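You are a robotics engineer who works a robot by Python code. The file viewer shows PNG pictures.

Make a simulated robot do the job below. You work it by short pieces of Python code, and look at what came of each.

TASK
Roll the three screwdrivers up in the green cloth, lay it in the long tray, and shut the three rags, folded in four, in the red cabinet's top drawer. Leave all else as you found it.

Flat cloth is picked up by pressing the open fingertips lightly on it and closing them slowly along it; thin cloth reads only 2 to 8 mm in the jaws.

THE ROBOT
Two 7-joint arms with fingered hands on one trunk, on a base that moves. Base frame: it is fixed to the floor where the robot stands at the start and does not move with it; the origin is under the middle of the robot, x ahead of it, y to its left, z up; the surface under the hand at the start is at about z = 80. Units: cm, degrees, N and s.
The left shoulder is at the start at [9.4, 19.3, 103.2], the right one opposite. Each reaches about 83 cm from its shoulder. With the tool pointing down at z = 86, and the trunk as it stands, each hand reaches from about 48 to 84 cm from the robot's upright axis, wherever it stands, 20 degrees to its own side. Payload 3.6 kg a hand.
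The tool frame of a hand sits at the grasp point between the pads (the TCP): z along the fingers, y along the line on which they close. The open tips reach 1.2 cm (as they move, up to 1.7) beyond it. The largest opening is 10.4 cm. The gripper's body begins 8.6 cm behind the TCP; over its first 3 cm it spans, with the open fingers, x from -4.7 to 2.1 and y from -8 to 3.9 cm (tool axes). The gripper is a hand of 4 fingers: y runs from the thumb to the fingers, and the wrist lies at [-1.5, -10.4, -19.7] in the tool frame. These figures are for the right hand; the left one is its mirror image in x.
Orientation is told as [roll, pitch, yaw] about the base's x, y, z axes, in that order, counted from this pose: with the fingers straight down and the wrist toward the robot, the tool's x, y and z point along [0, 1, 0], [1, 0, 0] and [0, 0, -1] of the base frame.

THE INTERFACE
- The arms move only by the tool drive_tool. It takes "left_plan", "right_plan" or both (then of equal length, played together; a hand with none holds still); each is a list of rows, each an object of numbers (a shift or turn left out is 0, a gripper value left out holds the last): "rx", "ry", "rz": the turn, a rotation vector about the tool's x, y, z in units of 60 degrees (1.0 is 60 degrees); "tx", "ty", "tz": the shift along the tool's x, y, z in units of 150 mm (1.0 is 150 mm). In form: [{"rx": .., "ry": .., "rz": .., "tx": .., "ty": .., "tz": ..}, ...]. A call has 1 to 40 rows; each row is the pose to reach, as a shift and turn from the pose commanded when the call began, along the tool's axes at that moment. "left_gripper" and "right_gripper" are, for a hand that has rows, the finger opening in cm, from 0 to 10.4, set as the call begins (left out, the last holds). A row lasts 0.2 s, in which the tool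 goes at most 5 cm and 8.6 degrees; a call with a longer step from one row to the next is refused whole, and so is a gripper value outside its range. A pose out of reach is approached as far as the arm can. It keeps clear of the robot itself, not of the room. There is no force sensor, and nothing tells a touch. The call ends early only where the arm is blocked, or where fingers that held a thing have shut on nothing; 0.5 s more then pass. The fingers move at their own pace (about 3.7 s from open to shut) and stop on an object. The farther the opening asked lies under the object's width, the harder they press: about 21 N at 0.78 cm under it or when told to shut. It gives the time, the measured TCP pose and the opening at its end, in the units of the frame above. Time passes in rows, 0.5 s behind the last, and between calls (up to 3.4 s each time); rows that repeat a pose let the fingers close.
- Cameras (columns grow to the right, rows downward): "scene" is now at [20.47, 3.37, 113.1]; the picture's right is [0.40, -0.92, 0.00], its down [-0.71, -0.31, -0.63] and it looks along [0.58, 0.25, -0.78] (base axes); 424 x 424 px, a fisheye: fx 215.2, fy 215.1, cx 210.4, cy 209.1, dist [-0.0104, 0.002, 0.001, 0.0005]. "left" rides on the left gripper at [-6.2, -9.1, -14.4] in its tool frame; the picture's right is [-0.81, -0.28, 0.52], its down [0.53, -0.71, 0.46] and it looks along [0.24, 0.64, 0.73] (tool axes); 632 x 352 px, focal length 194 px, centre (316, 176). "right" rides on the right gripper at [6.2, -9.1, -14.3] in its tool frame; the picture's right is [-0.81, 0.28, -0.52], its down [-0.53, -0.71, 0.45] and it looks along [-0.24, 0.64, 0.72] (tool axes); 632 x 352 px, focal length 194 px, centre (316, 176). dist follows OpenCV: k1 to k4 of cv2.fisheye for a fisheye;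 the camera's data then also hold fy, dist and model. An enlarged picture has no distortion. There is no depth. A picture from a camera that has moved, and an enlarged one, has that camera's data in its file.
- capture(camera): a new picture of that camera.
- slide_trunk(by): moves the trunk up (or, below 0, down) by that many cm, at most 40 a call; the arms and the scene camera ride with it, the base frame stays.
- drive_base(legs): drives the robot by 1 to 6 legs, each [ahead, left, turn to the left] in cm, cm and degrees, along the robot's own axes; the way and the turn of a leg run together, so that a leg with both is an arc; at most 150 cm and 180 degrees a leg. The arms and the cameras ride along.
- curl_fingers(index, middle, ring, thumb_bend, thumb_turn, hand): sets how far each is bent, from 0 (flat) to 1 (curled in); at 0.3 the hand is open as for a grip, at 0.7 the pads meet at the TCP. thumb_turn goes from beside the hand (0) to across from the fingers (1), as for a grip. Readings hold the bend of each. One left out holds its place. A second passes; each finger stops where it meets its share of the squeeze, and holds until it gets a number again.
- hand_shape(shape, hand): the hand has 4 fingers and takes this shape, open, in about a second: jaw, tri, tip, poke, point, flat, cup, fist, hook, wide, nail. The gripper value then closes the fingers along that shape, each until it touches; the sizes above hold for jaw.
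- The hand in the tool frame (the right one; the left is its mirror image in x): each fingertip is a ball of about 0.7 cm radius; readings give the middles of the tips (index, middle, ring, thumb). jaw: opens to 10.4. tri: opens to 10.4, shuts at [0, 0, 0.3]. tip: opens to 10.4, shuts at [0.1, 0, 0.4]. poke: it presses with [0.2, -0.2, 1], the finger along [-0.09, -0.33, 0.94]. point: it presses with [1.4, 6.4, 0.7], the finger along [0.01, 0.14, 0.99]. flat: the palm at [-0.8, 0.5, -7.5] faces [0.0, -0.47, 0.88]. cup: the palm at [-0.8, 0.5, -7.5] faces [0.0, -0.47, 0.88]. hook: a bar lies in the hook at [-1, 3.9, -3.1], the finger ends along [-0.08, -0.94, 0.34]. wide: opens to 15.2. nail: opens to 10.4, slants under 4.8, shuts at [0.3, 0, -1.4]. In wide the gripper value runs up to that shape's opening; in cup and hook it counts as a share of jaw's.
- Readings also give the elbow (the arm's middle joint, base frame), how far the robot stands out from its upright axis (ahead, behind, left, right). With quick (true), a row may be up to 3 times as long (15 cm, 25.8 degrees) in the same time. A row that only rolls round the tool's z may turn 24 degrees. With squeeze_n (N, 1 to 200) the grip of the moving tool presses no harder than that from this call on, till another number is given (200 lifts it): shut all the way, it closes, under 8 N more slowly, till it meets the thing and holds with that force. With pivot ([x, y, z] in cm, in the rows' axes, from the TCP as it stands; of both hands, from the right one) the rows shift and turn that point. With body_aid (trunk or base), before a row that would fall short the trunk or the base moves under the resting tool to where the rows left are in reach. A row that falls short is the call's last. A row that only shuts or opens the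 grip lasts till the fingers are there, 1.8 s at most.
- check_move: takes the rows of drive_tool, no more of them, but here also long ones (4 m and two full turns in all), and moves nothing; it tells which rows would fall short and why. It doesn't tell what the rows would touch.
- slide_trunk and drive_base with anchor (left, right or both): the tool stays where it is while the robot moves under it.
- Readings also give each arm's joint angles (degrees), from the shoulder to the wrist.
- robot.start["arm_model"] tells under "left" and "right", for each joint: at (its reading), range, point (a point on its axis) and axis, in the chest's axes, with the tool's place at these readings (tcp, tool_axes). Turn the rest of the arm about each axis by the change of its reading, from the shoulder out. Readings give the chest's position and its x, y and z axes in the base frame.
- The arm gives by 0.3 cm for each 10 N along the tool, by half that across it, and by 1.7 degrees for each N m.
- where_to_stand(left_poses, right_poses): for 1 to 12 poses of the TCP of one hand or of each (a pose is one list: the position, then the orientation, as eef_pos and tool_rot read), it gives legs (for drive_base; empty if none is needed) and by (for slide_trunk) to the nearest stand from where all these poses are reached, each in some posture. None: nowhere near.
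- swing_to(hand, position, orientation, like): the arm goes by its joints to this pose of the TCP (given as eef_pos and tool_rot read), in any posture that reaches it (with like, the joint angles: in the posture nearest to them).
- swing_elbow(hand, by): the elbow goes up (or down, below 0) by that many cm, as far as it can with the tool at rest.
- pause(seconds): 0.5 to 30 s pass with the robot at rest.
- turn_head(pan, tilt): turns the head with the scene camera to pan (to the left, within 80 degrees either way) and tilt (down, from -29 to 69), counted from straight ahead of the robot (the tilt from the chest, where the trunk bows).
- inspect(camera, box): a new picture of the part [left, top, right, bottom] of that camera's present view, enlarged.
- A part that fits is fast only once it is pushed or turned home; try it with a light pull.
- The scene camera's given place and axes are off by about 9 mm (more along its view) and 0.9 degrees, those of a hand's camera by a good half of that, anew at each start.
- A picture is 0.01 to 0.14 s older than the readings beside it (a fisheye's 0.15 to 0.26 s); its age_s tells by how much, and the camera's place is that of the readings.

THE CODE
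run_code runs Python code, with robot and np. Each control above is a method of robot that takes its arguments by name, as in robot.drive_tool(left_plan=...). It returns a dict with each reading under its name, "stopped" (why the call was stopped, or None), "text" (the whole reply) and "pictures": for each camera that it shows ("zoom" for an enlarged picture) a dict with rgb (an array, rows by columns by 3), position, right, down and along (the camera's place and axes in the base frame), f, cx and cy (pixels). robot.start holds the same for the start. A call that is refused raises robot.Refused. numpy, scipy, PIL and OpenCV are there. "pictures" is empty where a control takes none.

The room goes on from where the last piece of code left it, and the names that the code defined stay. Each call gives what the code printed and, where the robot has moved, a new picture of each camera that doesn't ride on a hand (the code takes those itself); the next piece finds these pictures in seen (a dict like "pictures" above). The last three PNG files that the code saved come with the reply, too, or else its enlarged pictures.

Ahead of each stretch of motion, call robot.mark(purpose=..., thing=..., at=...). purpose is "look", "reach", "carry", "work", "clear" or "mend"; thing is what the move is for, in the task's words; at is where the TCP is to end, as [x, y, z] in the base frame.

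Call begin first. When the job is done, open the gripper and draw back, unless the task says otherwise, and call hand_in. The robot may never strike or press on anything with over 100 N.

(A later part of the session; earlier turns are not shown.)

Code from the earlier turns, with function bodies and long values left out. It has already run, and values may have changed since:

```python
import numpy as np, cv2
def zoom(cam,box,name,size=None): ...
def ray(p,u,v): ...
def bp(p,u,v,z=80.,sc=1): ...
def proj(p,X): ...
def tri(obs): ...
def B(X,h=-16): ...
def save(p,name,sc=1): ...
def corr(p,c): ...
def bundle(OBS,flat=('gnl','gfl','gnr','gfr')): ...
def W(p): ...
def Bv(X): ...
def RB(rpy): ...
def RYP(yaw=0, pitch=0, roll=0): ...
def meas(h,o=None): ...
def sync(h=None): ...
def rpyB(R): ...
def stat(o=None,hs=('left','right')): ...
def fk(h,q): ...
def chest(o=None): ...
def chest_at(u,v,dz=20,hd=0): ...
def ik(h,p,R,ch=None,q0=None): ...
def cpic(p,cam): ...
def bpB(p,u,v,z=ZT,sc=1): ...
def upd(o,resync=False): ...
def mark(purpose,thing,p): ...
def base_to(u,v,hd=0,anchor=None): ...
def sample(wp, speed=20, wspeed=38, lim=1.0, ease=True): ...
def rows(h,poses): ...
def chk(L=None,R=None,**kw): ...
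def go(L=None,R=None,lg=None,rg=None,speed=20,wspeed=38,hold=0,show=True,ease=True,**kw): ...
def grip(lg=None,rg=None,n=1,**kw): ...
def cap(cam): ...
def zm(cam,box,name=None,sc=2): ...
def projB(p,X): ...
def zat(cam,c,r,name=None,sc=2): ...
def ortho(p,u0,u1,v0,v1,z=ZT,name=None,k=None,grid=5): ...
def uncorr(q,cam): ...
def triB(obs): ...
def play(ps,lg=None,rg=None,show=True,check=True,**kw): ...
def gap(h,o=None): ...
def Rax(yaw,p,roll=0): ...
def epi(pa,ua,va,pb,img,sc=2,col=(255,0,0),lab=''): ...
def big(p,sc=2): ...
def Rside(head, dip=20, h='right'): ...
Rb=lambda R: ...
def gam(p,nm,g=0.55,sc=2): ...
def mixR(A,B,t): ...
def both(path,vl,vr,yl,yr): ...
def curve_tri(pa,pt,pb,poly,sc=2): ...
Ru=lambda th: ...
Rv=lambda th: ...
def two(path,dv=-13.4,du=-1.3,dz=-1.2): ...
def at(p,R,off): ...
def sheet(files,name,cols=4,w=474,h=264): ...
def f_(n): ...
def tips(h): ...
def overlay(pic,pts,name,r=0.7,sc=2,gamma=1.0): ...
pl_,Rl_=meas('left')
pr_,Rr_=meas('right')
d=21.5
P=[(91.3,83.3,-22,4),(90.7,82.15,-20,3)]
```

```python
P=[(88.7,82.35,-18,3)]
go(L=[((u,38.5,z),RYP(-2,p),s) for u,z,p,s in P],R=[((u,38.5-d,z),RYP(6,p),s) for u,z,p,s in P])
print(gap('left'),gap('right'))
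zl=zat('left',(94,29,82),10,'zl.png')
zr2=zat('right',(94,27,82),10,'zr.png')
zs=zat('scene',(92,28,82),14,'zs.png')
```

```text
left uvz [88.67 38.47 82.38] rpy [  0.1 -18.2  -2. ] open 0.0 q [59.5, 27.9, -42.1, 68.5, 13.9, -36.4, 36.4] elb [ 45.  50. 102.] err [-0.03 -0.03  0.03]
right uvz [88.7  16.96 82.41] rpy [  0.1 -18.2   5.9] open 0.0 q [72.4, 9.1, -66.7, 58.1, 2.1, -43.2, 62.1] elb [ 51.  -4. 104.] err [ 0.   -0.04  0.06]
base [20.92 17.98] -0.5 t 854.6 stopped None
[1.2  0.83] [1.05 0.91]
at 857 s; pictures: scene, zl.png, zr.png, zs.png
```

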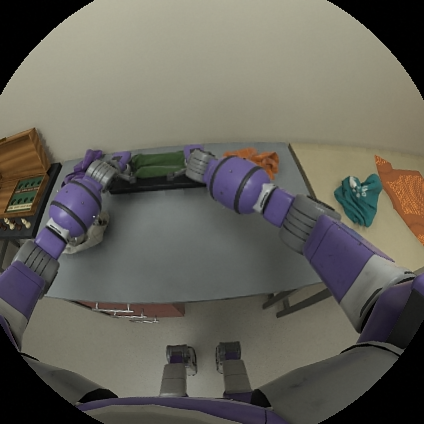

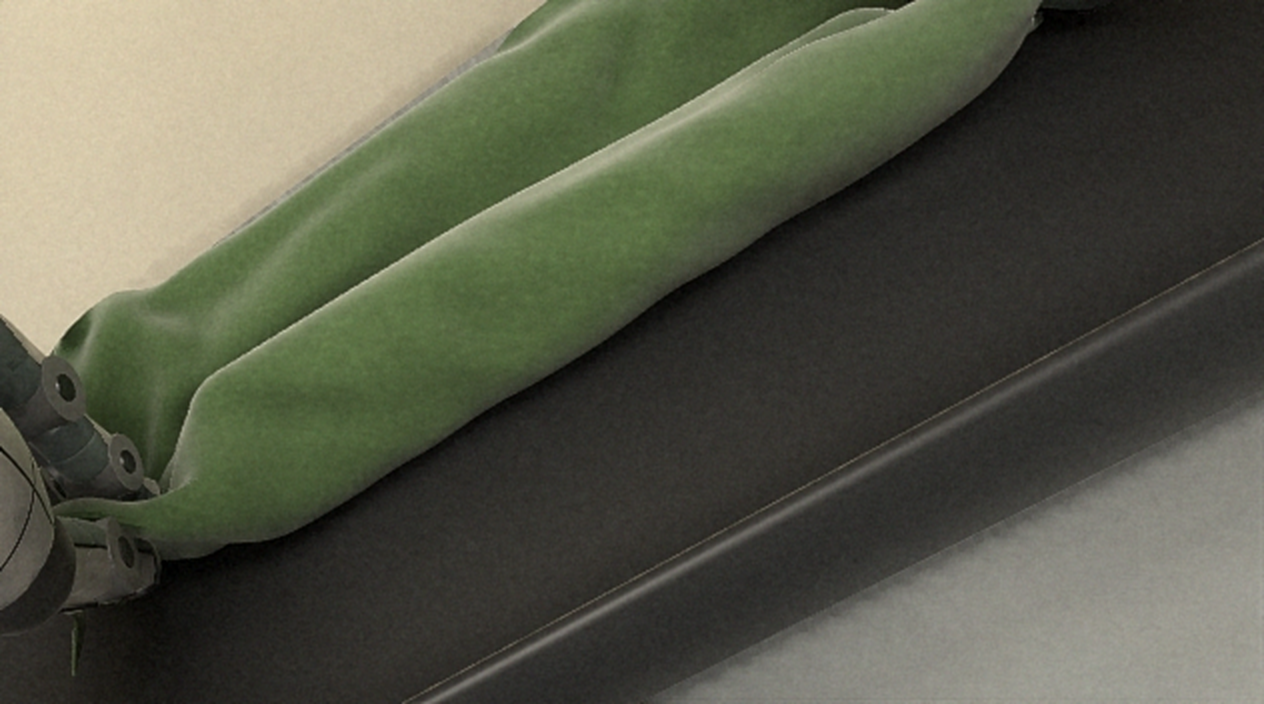

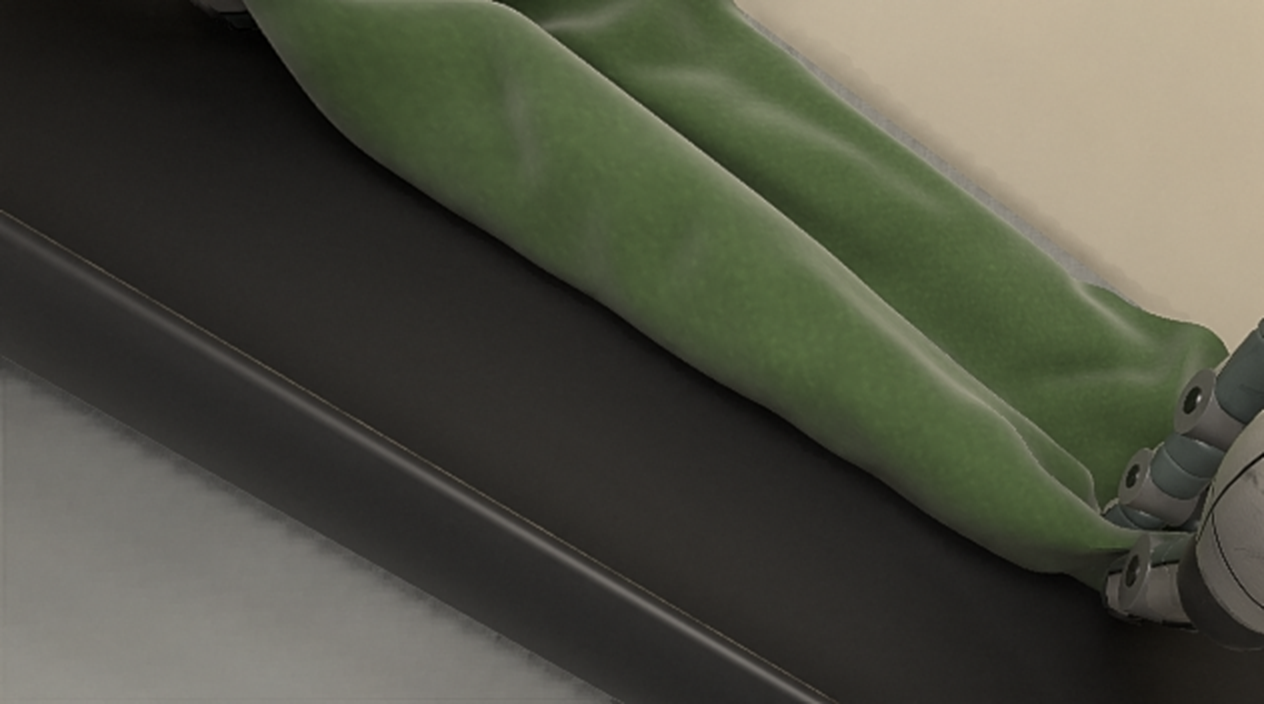

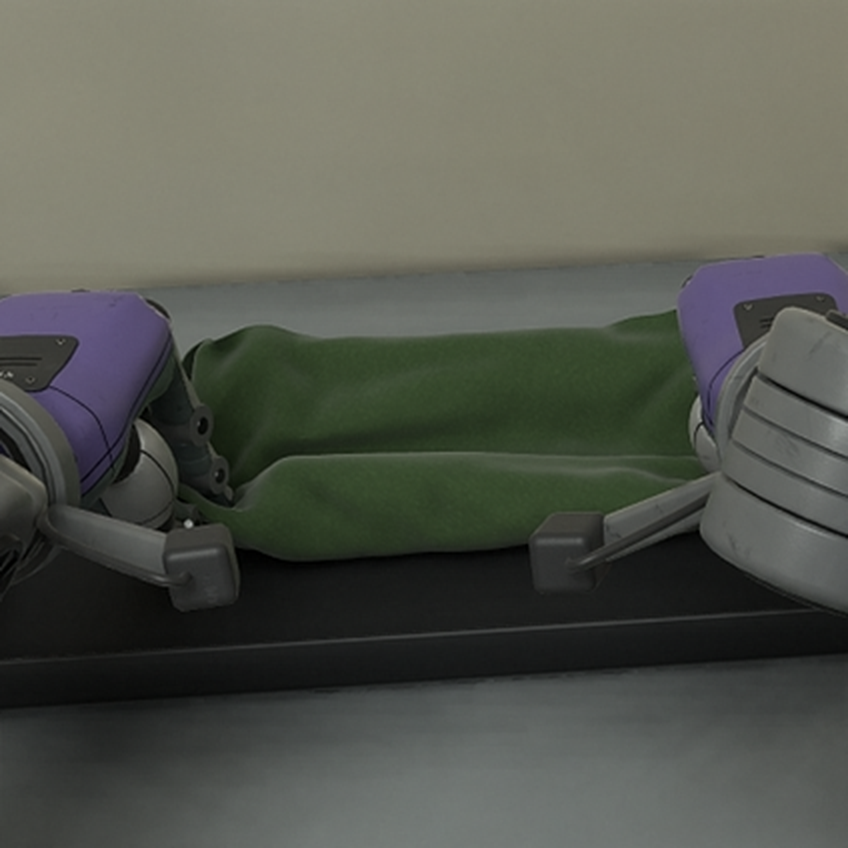

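```python
mark('mend','green cloth roll',(63,22,81.8))
P=[(88.7,38.5,86,-18,6),(86,38.3,93,-18,9),(82,37.5,93,-16,9),(77,36,89.5,-12,9),(71.5,34.3,85.8,-8,9),(66,33,82.9,-3,8),(63,32.5,81.85,0,6)]
go(L=[((u,v,z),RYP(-2,p),s) for u,v,z,p,s in P],R=[((u,v-d,z),RYP(4,p),s) for u,v,z,p,s in P])
print(gap('left'),gap('right'))
zl=zat('left',(66,24,81),11,'zl.png')
zr2=zat('right',(66,20,81),11,'zr.png')
zs=zat('scene',(66,22,82),15,'zs.png')
```

```text
left uvz [62.94 32.52 81.9 ] rpy [ 0.  0. -2.] open 0.0 q [35.5, 43.2, -44.7, 122.5, 10.6, -74.6, 54.3] elb [ 34.  57. 100.] err [-0.06  0.02  0.05]
right uvz [62.97 10.99 81.86] rpy [0.3 0.2 3.9] open 0.0 q [55.8, 36.5, -70.3, 118.5, 9.7, -80.4, 69.8] elb [ 42. -18. 102.] err [-0.03 -0.01  0.01]
base [20.92 17.98] -0.5 t 862.4 stopped None
[0.99 0.83] [1.05 0.91]
at 863 s; pictures: scene, zl.png, zr.png, zs.png
```

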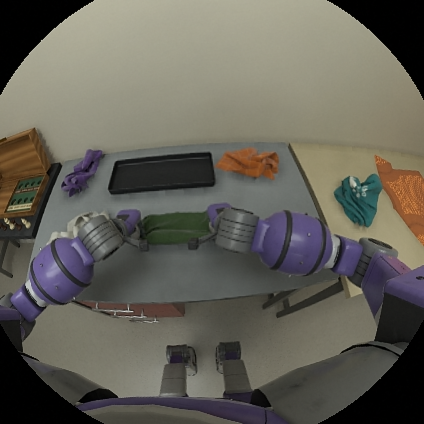

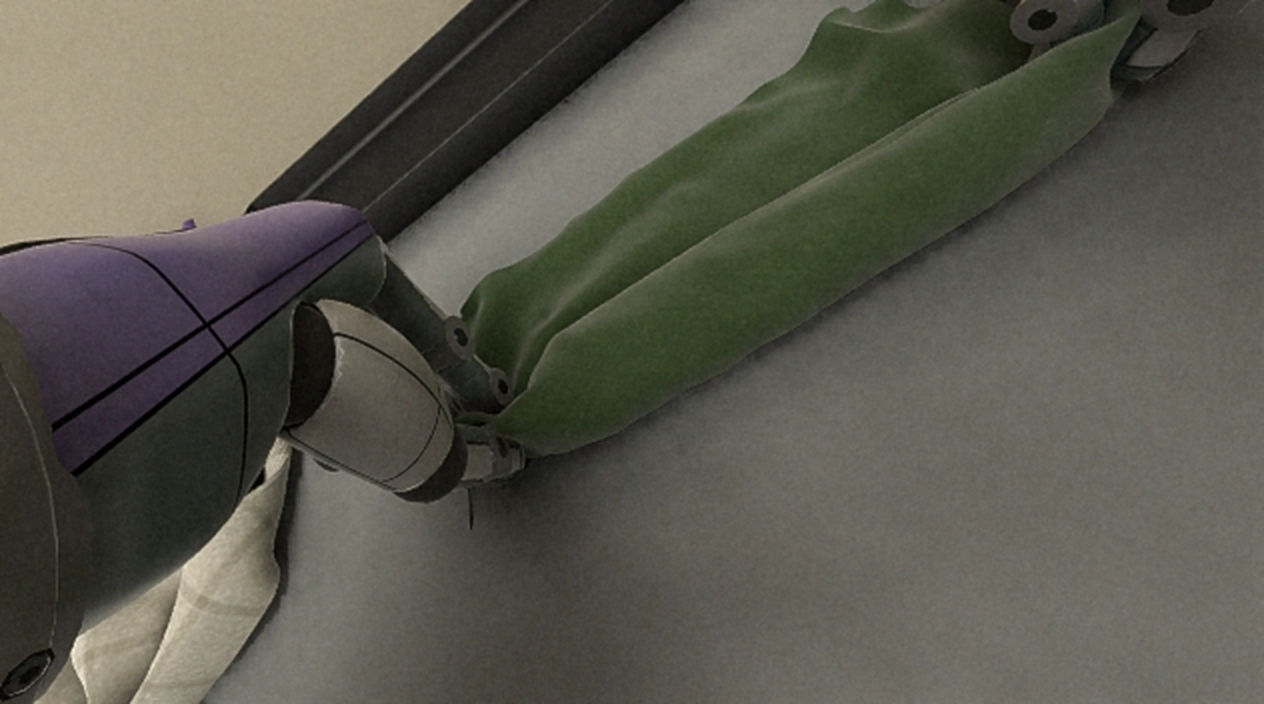

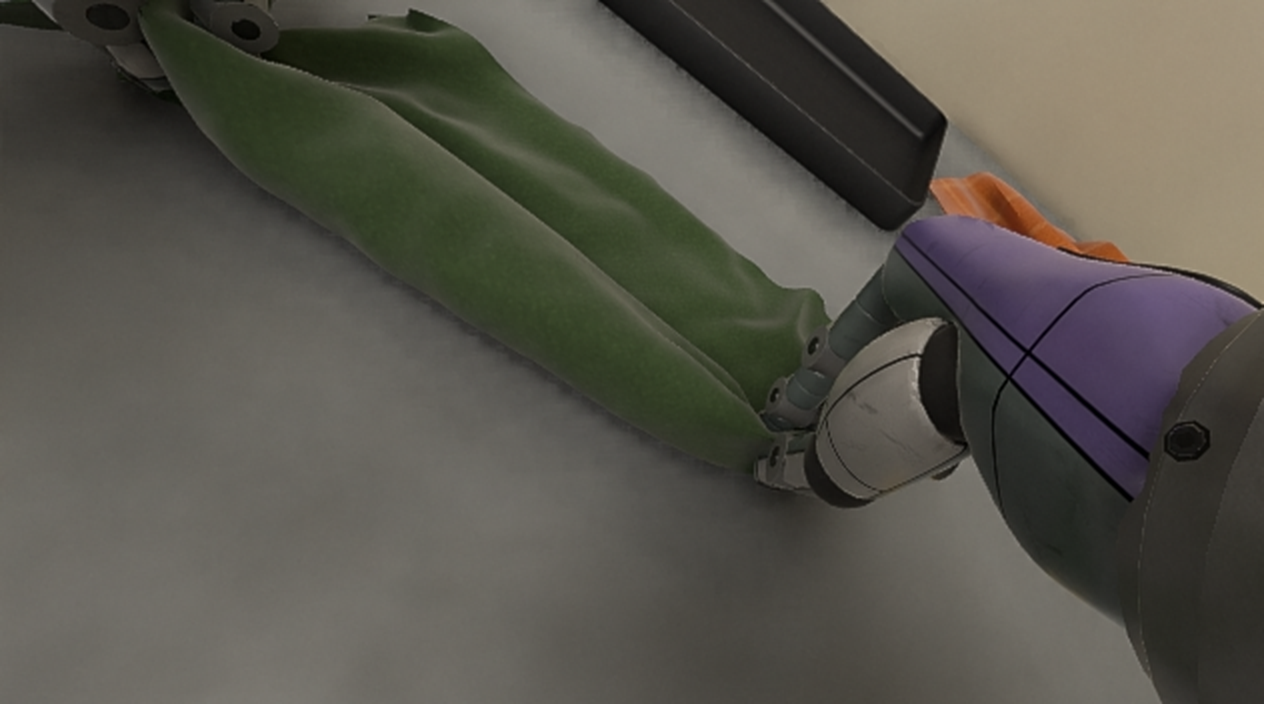

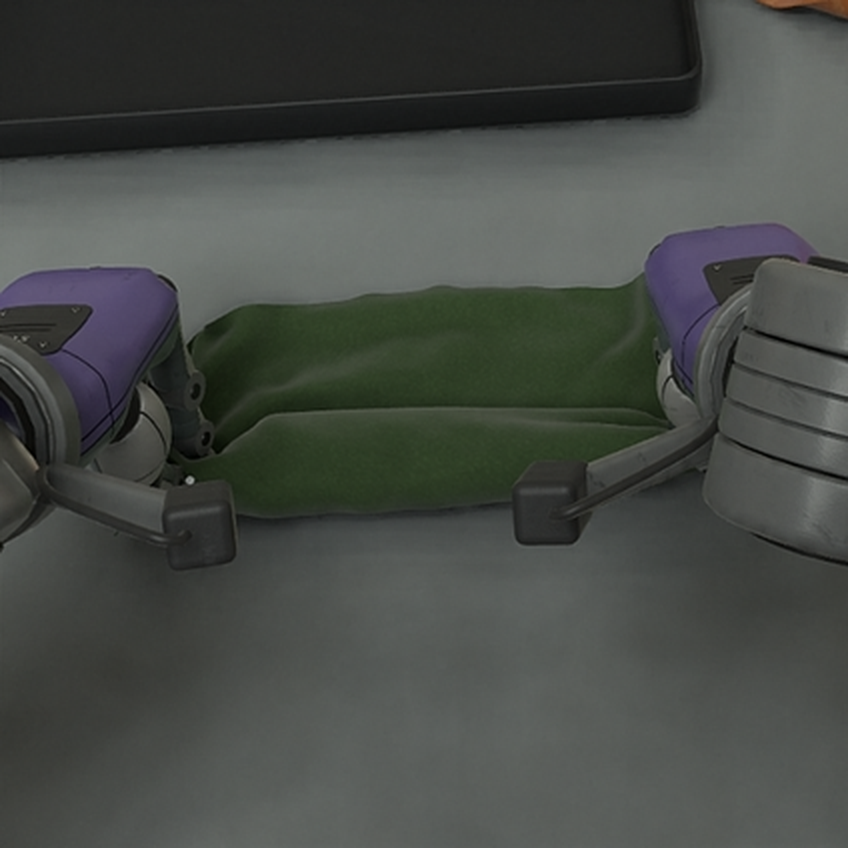

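```python
stat()
ps=cap('scene'); save(ps,'s.png',2)
pl=cap('left'); save(pl,'l.png',2)
pr=cap('right'); save(pr,'r.png',2)
```

```text
left uvz [62.94 32.52 81.9 ] rpy [ 0.  0. -2.] open 0.0 q [35.5, 43.2, -44.7, 122.5, 10.6, -74.6, 54.3] elb [ 34.  57. 100.] err [-0.06  0.02  0.05]
right uvz [62.97 10.99 81.86] rpy [0.3 0.2 3.9] open 0.0 q [55.8, 36.5, -70.3, 118.5, 9.7, -80.4, 69.8] elb [ 42. -18. 102.] err [-0.03 -0.01  0.01]
base [20.92 17.98] -0.5 t 862.4 stopped None
at 863 s; pictures: s.png, l.png, r.png
```

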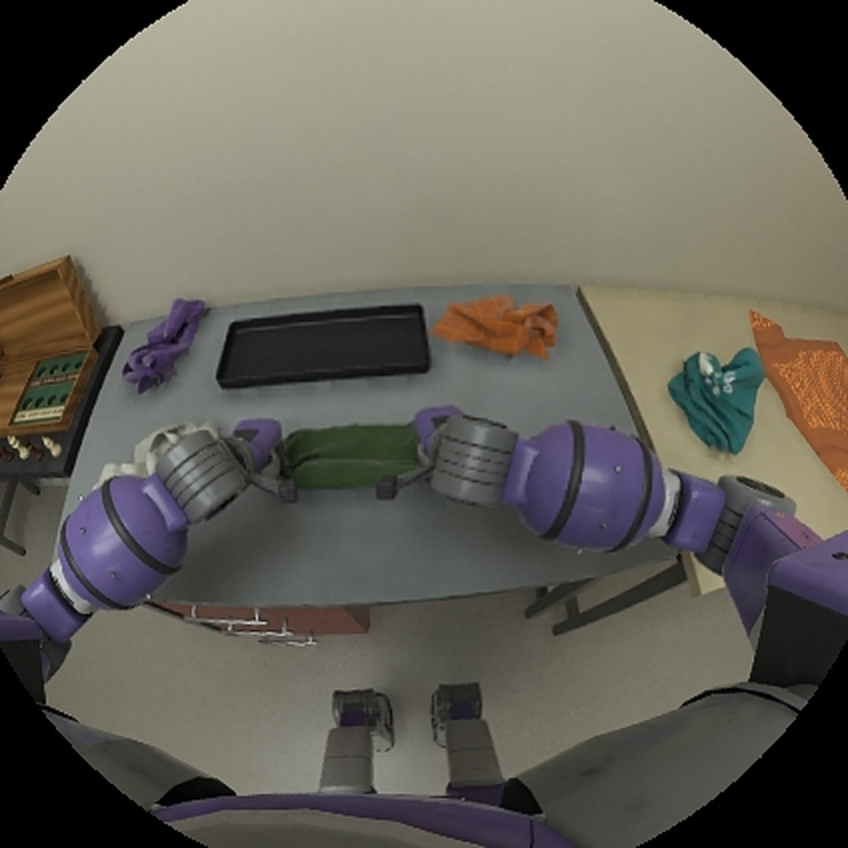

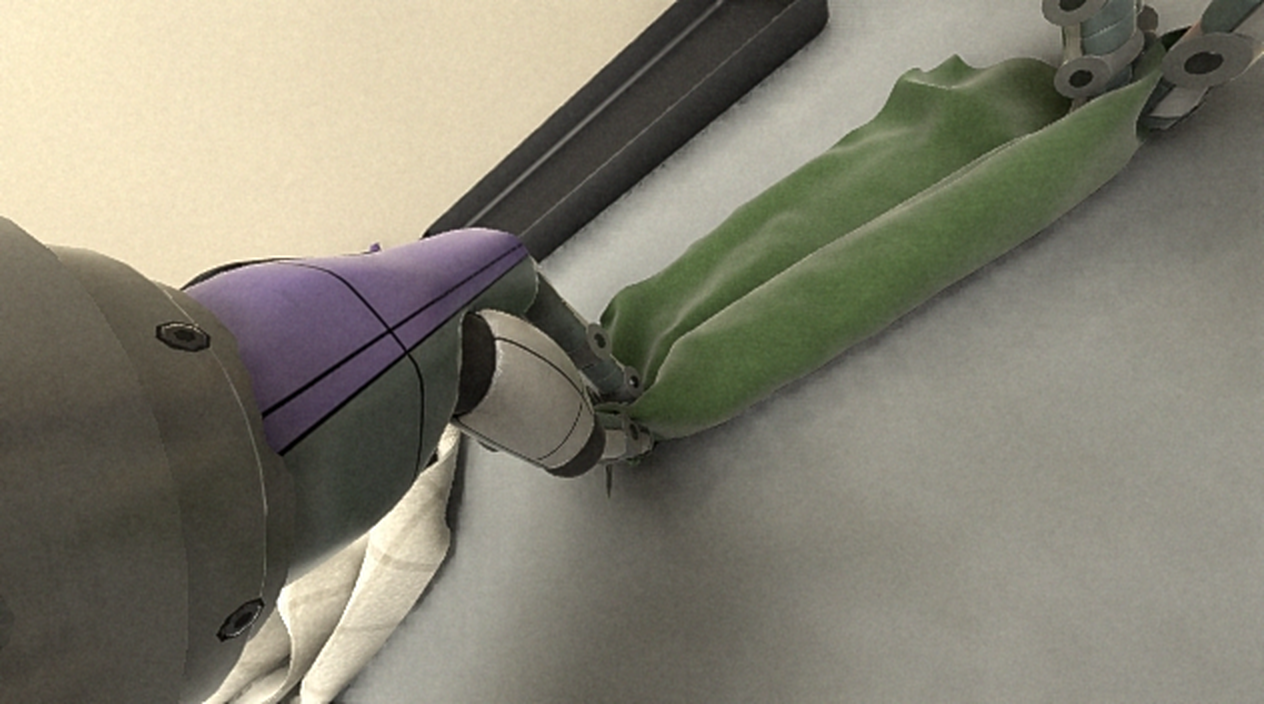

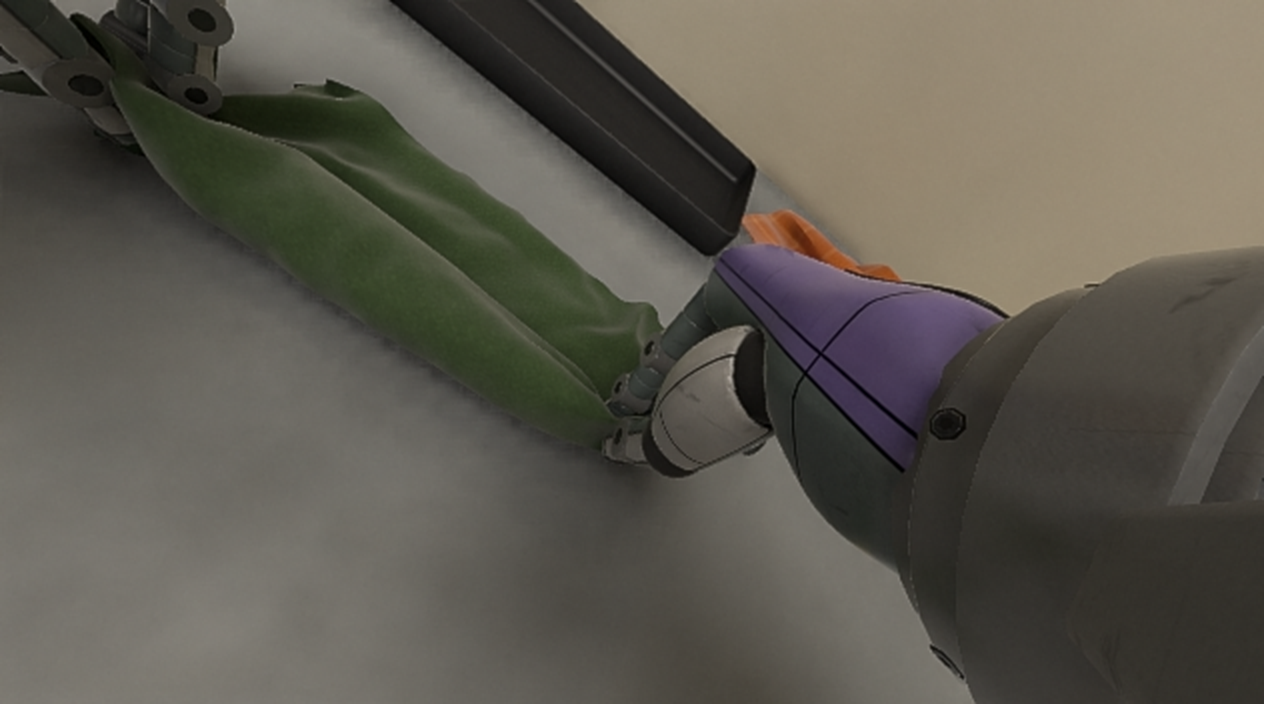

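```python
mark('clear','green cloth roll',(66,33,89))
grip(lg=3.3,rg=3.3,n=3)
go(L=[((63,33,85),RYP(-2)),((65,34,88.5),RYP(-30)),((68,33,89),RYP(-72))],
   R=[((63,10.5,85),RYP(4)),((65,9.5,88.5),RYP(30)),((68,10.5,89),RYP(72))],speed=18)
ps=cap('scene'); pl=cap('left'); pr=cap('right')
z=zat('scene',(66,22,81),18,'z.png')
save(pl,'l.png',2); save(pr,'r.png',2)
```

```text
left uvz [62.97 32.53 81.9 ] rpy [ 0.   0.1 -2. ] open 3.25 q [35.6, 43.2, -44.7, 122.4, 10.6, -74.6, 54.2] elb [ 34.  57. 100.] err [-0.03  0.03  0.05]
right uvz [62.99 10.98 81.85] rpy [0.2 0.2 3.9] open 3.25 q [55.8, 36.5, -70.3, 118.4, 9.7, -80.4, 69.7] elb [ 42. -18. 102.] err [-0.01 -0.02  0.  ]
base [20.92 17.98] -0.5 t 864.2 stopped None
left uvz [68.01 32.9  89.06] rpy [  0.1  -0.3 -72.3] open 3.25 q [61.5, 49.6, -47.7, 100.3, 82.6, -64.5, -38.6] elb [ 42.  59. 108.] err [ 0.01 -0.1   0.06]
right uvz [67.94 10.49 89.03] rpy [-0.  -0.2 71.9] open 3.25 q [79.6, 44.4, -73.5, 101.4, 80.2, -52.7, -22.8] elb [ 47. -22. 111.] err [-0.06 -0.01  0.03]
base [20.92 17.98] -0.5 t 867.2 stopped None
at 867 s; pictures: scene, z.png, l.png, r.png
```

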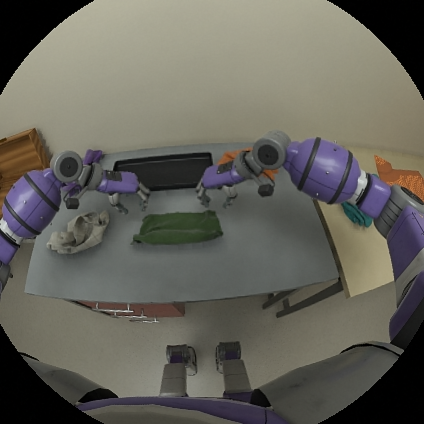

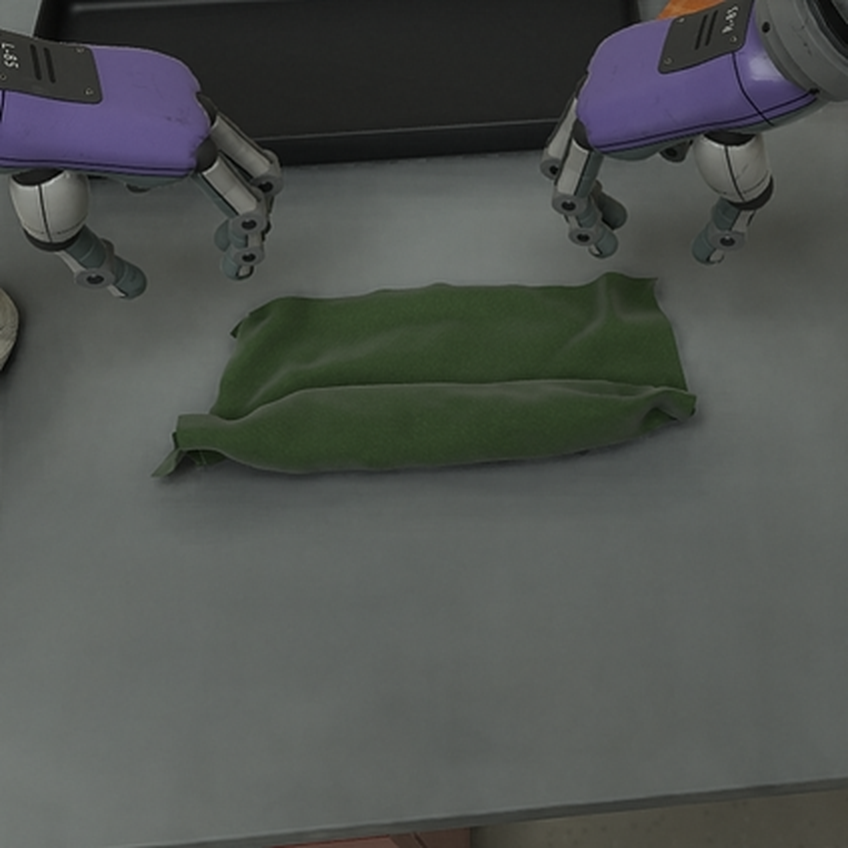

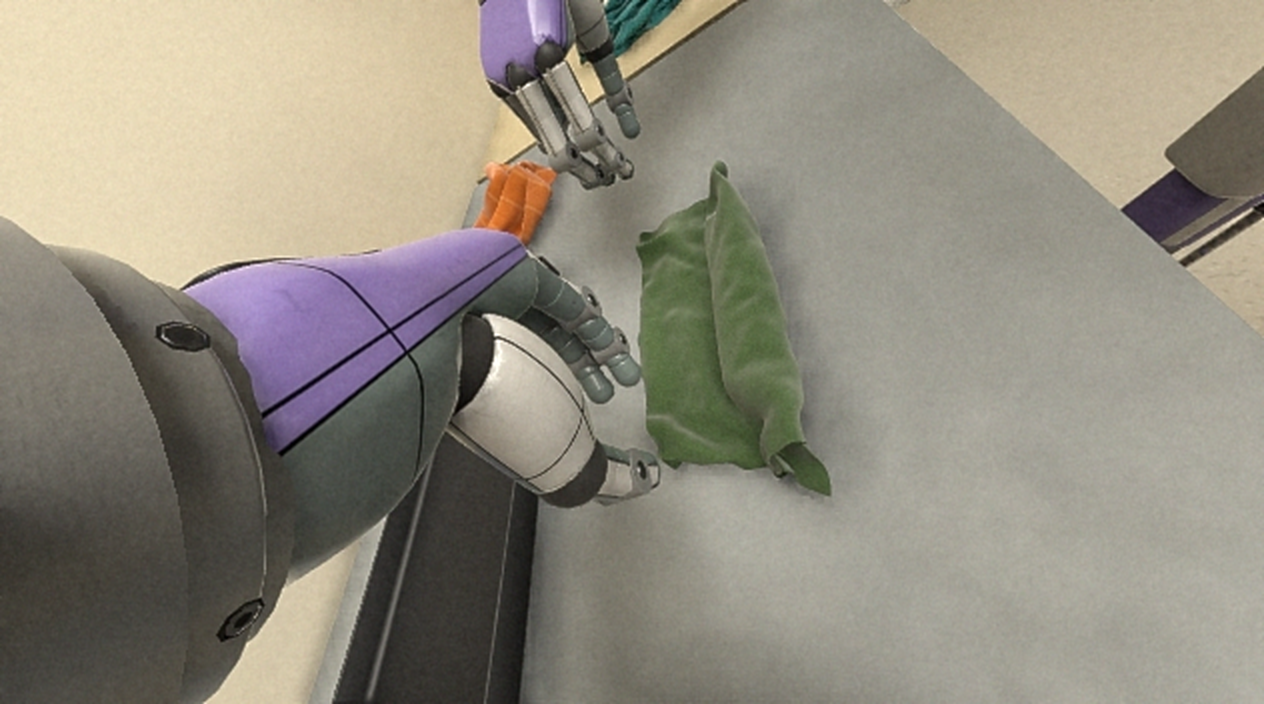

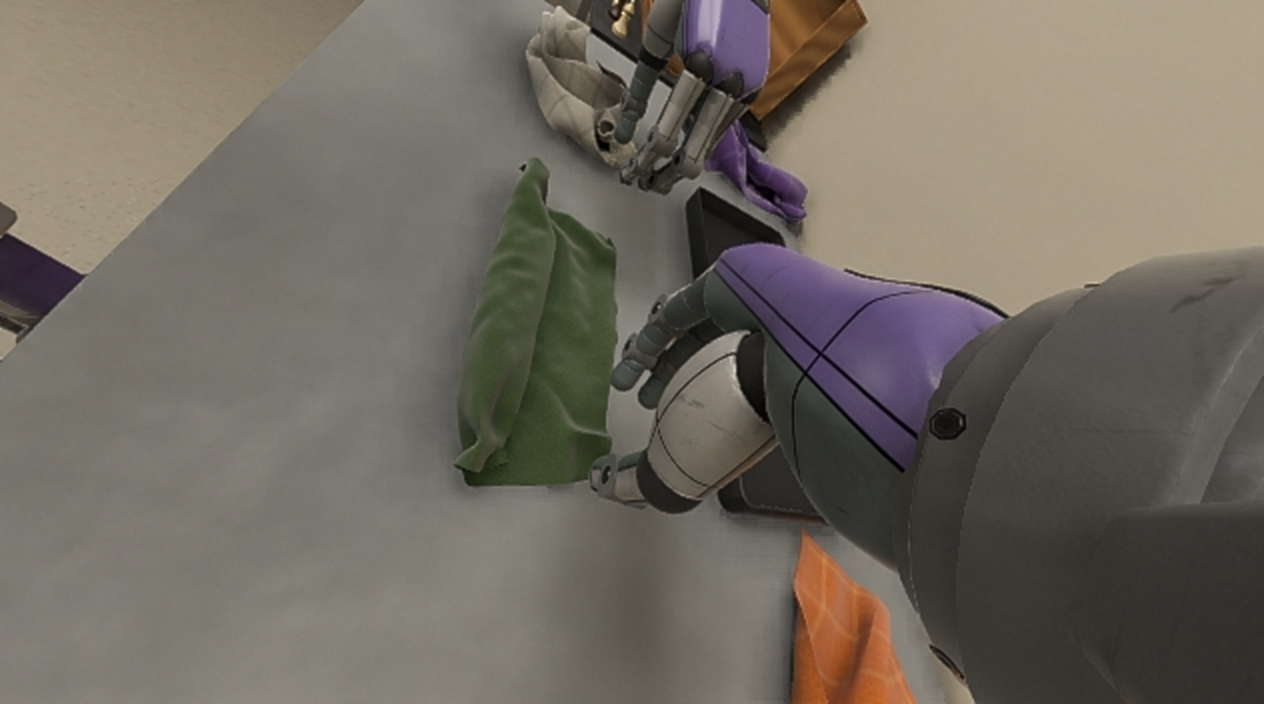

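```python
import inspect as _i
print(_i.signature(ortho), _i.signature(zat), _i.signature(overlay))
ortho(z,56,78,4,40,z=80.4,name='o1.png',grid=2)
ortho(pl,56,78,4,40,z=80.4,name='o2.png',grid=2)
ortho(pr,56,78,4,40,z=80.4,name='o3.png',grid=2)
print(tips('left')); print(tips('right'))
```

```text
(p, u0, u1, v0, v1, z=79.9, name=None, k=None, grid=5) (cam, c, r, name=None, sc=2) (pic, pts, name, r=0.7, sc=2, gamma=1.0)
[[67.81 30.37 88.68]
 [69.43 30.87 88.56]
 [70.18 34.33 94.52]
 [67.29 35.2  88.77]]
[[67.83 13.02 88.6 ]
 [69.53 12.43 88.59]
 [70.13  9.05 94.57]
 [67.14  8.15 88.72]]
at 867 s; pictures: o1.png, o2.png, o3.png
```

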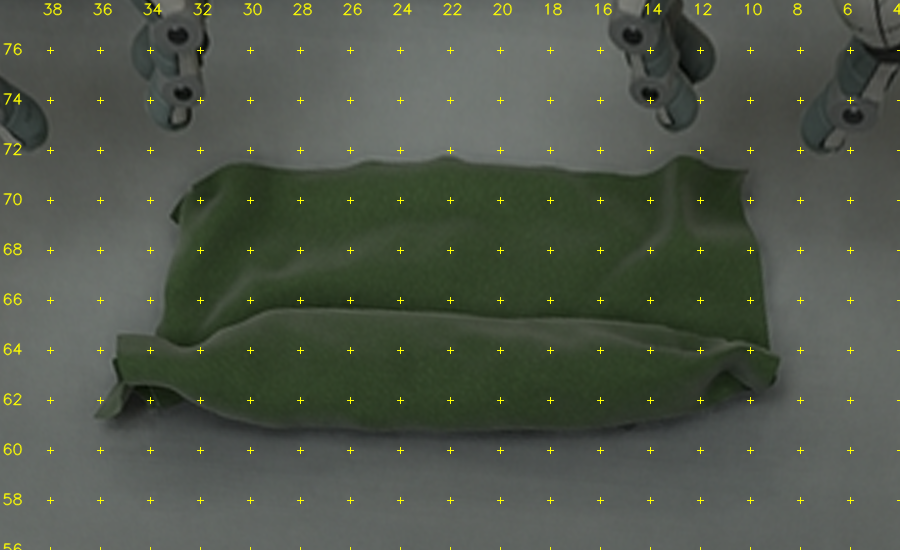

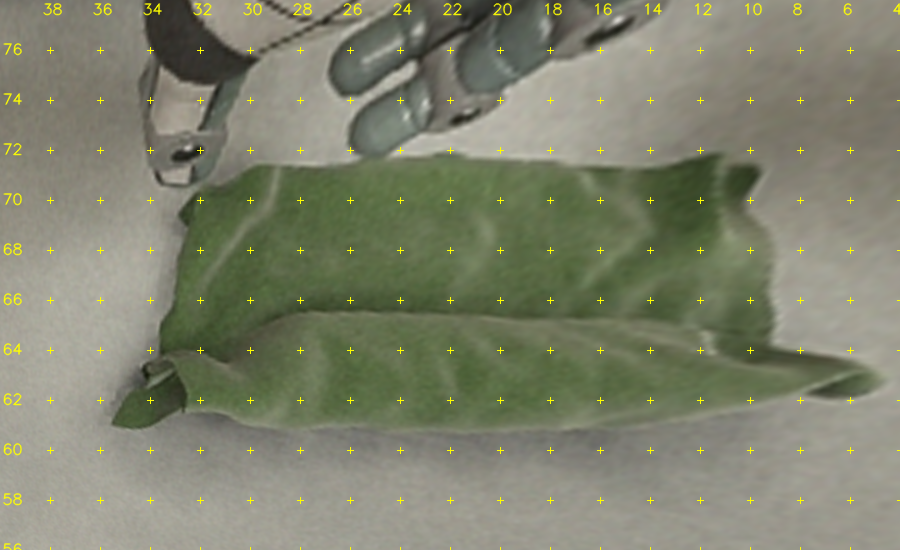

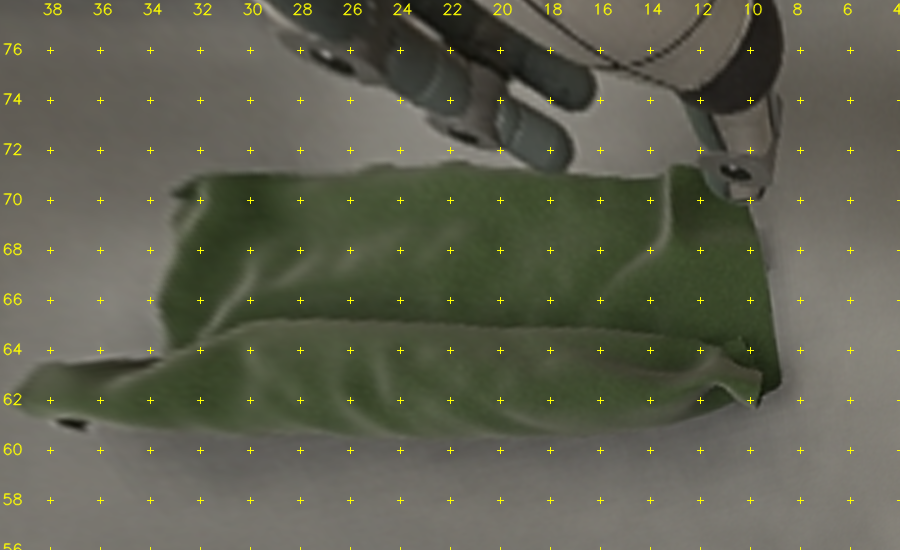

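```python
RL0=RYP(-80); RR0=RYP(80)
for a in (-30,-45,-60):
    print(a, chk(L=[((69.4,29.6,81),RL0),((66,29,86),Rv(a/2)@RL0),((60,29,84),Rv(a)@RL0)],R=[((69.4,13.4,81),RR0),((66,14,86),Rv(a/2)@RR0),((60,14,84),Rv(a)@RR0)]))
mark('reach','green cloth tail',(69.4,29.6,81))
go(L=[((69.4,29.7,84),RL0),((69.4,29.6,81.0),RL0,8)],R=[((69.4,13.3,84),RR0),((69.4,13.4,81.0),RR0,8)],speed=15)
print(tips('left')); print(tips('right'))
zl=zat('left',(69,29,81),7,'zl.png'); zr=zat('right',(69,13,81),7,'zr.png')
```

```text
8 rows: every row is in reach
left fingertips at the last pose, as now bent (base frame): [[64.8, 8.9, 83.4], [66.2, 8.8, 84.3], [65.3, 12.6, 89.9], [66.1, 13.6, 83.5]]
right fingertips at the last pose, as now bent (base frame): [[62.0, -0.6, 83.5], [63.4, -1.4, 84.3], [60.5, -4.0, 90.0], [60.6, -5.4, 83.6]]
-30 every row is in reach
left fingertips at the last pose, as now bent (base frame): [[64.8, 8.9, 83.4], [66.2, 8.8, 84.3], [65.3, 12.6, 89.9], [66.1, 13.6, 83.5]]
right fingertips at the last pose, as now bent (base frame): [[62.0, -0.6, 83.5], [63.4, -1.4, 84.3], [60.5, -4.0, 90.0], [60.6, -5.4, 83.6]]
10 rows: every row is in reach
left fingertips at the last pose, as now bent (base frame): [[64.9, 8.9, 83.4], [66.1, 8.9, 84.6], [63.8, 13.0, 89.6], [66.2, 13.6, 83.5]]
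right fingertips at the last pose, as now bent (base frame): [[62.2, -0.7, 83.4], [63.3, -1.4, 84.7], [59.1, -3.6, 89.6], [60.8, -5.5, 83.5]]
-45 every row is in reach
left fingertips at the last pose, as now bent (base frame): [[64.9, 8.9, 83.4], [66.1, 8.9, 84.6], [63.8, 13.0, 89.6], [66.2, 13.6, 83.5]]
right fingertips at the last pose, as now bent (base frame): [[62.2, -0.7, 83.4], [63.3, -1.4, 84.7], [59.1, -3.6, 89.6], [60.8, -5.5, 83.5]]
12 rows: every row is in reach
left fingertips at the last pose, as now bent (base frame): [[65.1, 8.9, 83.4], [66.0, 8.9, 84.9], [62.5, 13.4, 88.8], [66.4, 13.6, 83.5]]
right fingertips at the last pose, as now bent (base frame): [[62.3, -0.7, 83.4], [63.1, -1.4, 84.9], [57.8, -3.2, 88.8], [60.9, -5.5, 83.5]]
-60 every row is in reach
left fingertips at the last pose, as now bent (base frame): [[65.1, 8.9, 83.4], [66.0, 8.9, 84.9], [62.5, 13.4, 88.8], [66.4, 13.6, 83.5]]
right fingertips at the last pose, as now bent (base frame): [[62.3, -0.7, 83.4], [63.1, -1.4, 84.9], [57.8, -3.2, 88.8], [60.9, -5.5, 83.5]]
left uvz [69.42 29.56 81.32] rpy [  0.    0.1 -79.8] open 3.28 q [61.8, 38.9, -53.6, 84.7, 82.3, -61.8, -53.3] elb [ 44.  55. 105.] err [ 0.02 -0.04  0.32]
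right uvz [69.37 13.43 81.25] rpy [ 0.  -0.2 79.8] open 3.31 q [74.8, 33.4, -74.9, 83.9, 84.4, -50.1, -41.8] elb [ 49. -17. 107.] err [-0.03  0.03  0.25]
base [20.92 17.98] -0.5 t 868.7 stopped None
[[68.89 27.08 80.93]
 [70.57 27.37 80.81]
 [71.77 30.65 86.78]
 [68.93 32.06 81.02]]
[[68.92 15.92 80.82]
 [70.68 15.57 80.81]
 [71.74 12.31 86.79]
 [68.95 10.89 81.  ]]
at 869 s; pictures: scene, zl.png, zr.png
```

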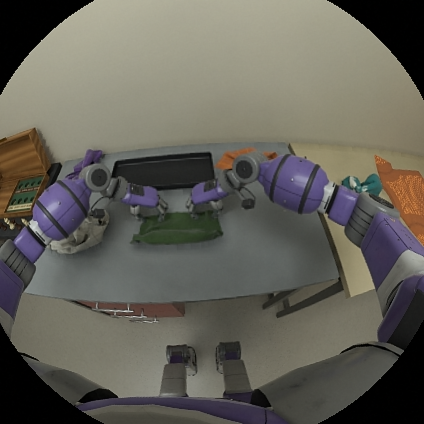

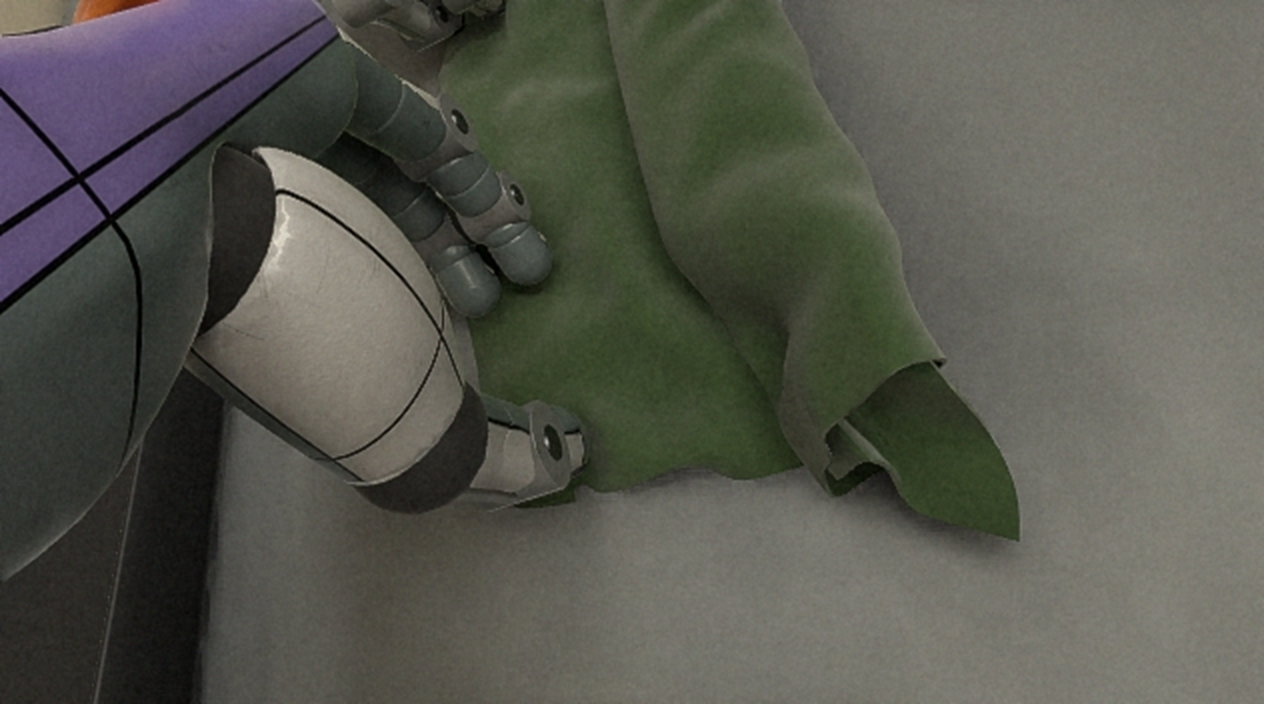

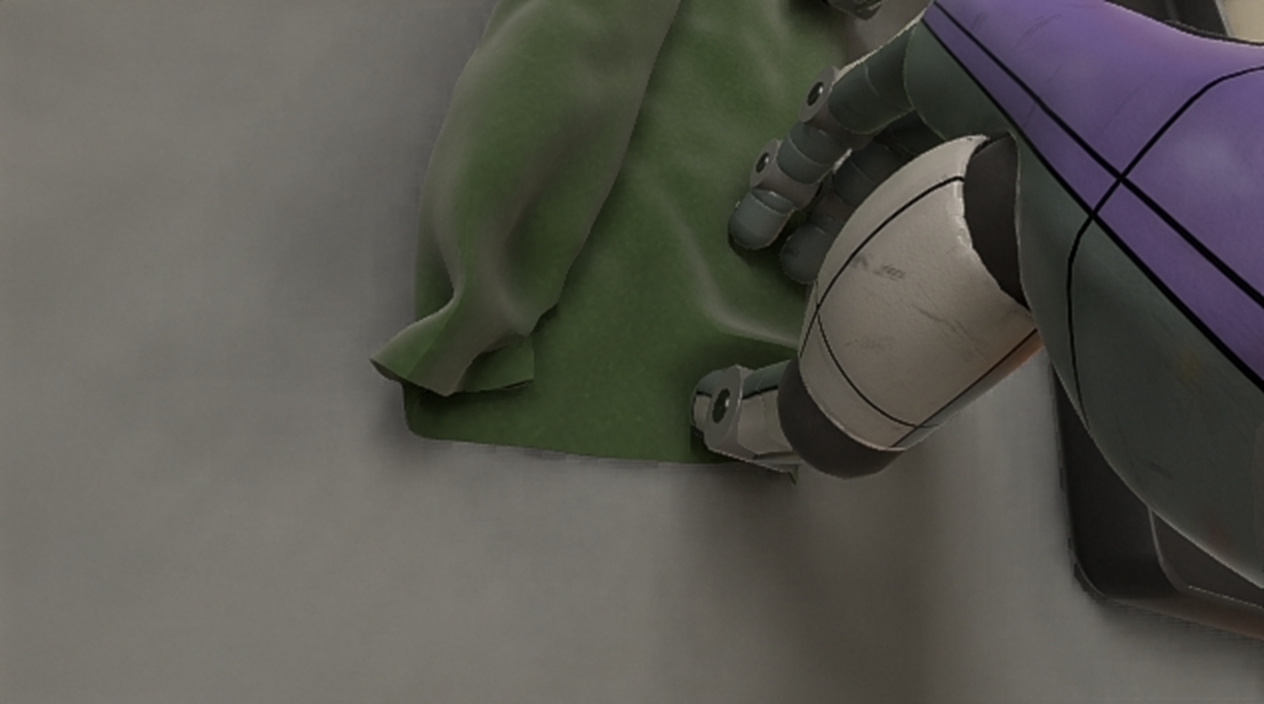

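```python
mark('work','green cloth tail',(69.4,28.6,81))
go(L=[((69.4,28.5,81.0),RL0,1.0)],R=[((69.4,14.5,81.0),RR0,1.0)],lg=0,rg=0,squeeze_n=18,hold=3,ease=False)
print(gap('left'),gap('right'))
zl=zat('left',(69,29,81),7,'zl.png'); zr=zat('right',(69,13,81),7,'zr.png')
```

```text
left uvz [69.41 28.32 81.33] rpy [  0.1  -0.2 -79.9] open 0.0 q [62.0, 37.7, -53.9, 85.0, 81.3, -61.5, -52.0] elb [ 45.  54. 104.] err [ 0.01 -0.18  0.33]
right uvz [69.44 14.63 81.34] rpy [-0.4 -0.3 79.9] open 0.0 q [75.1, 32.0, -75.2, 83.9, 82.9, -49.8, -40.1] elb [ 49. -16. 107.] err [0.04 0.13 0.34]
base [20.92 17.98] -0.5 t 871.0 stopped None
[0.83 0.67] [0.84 1.04]
at 871 s; pictures: scene, zl.png, zr.png
```

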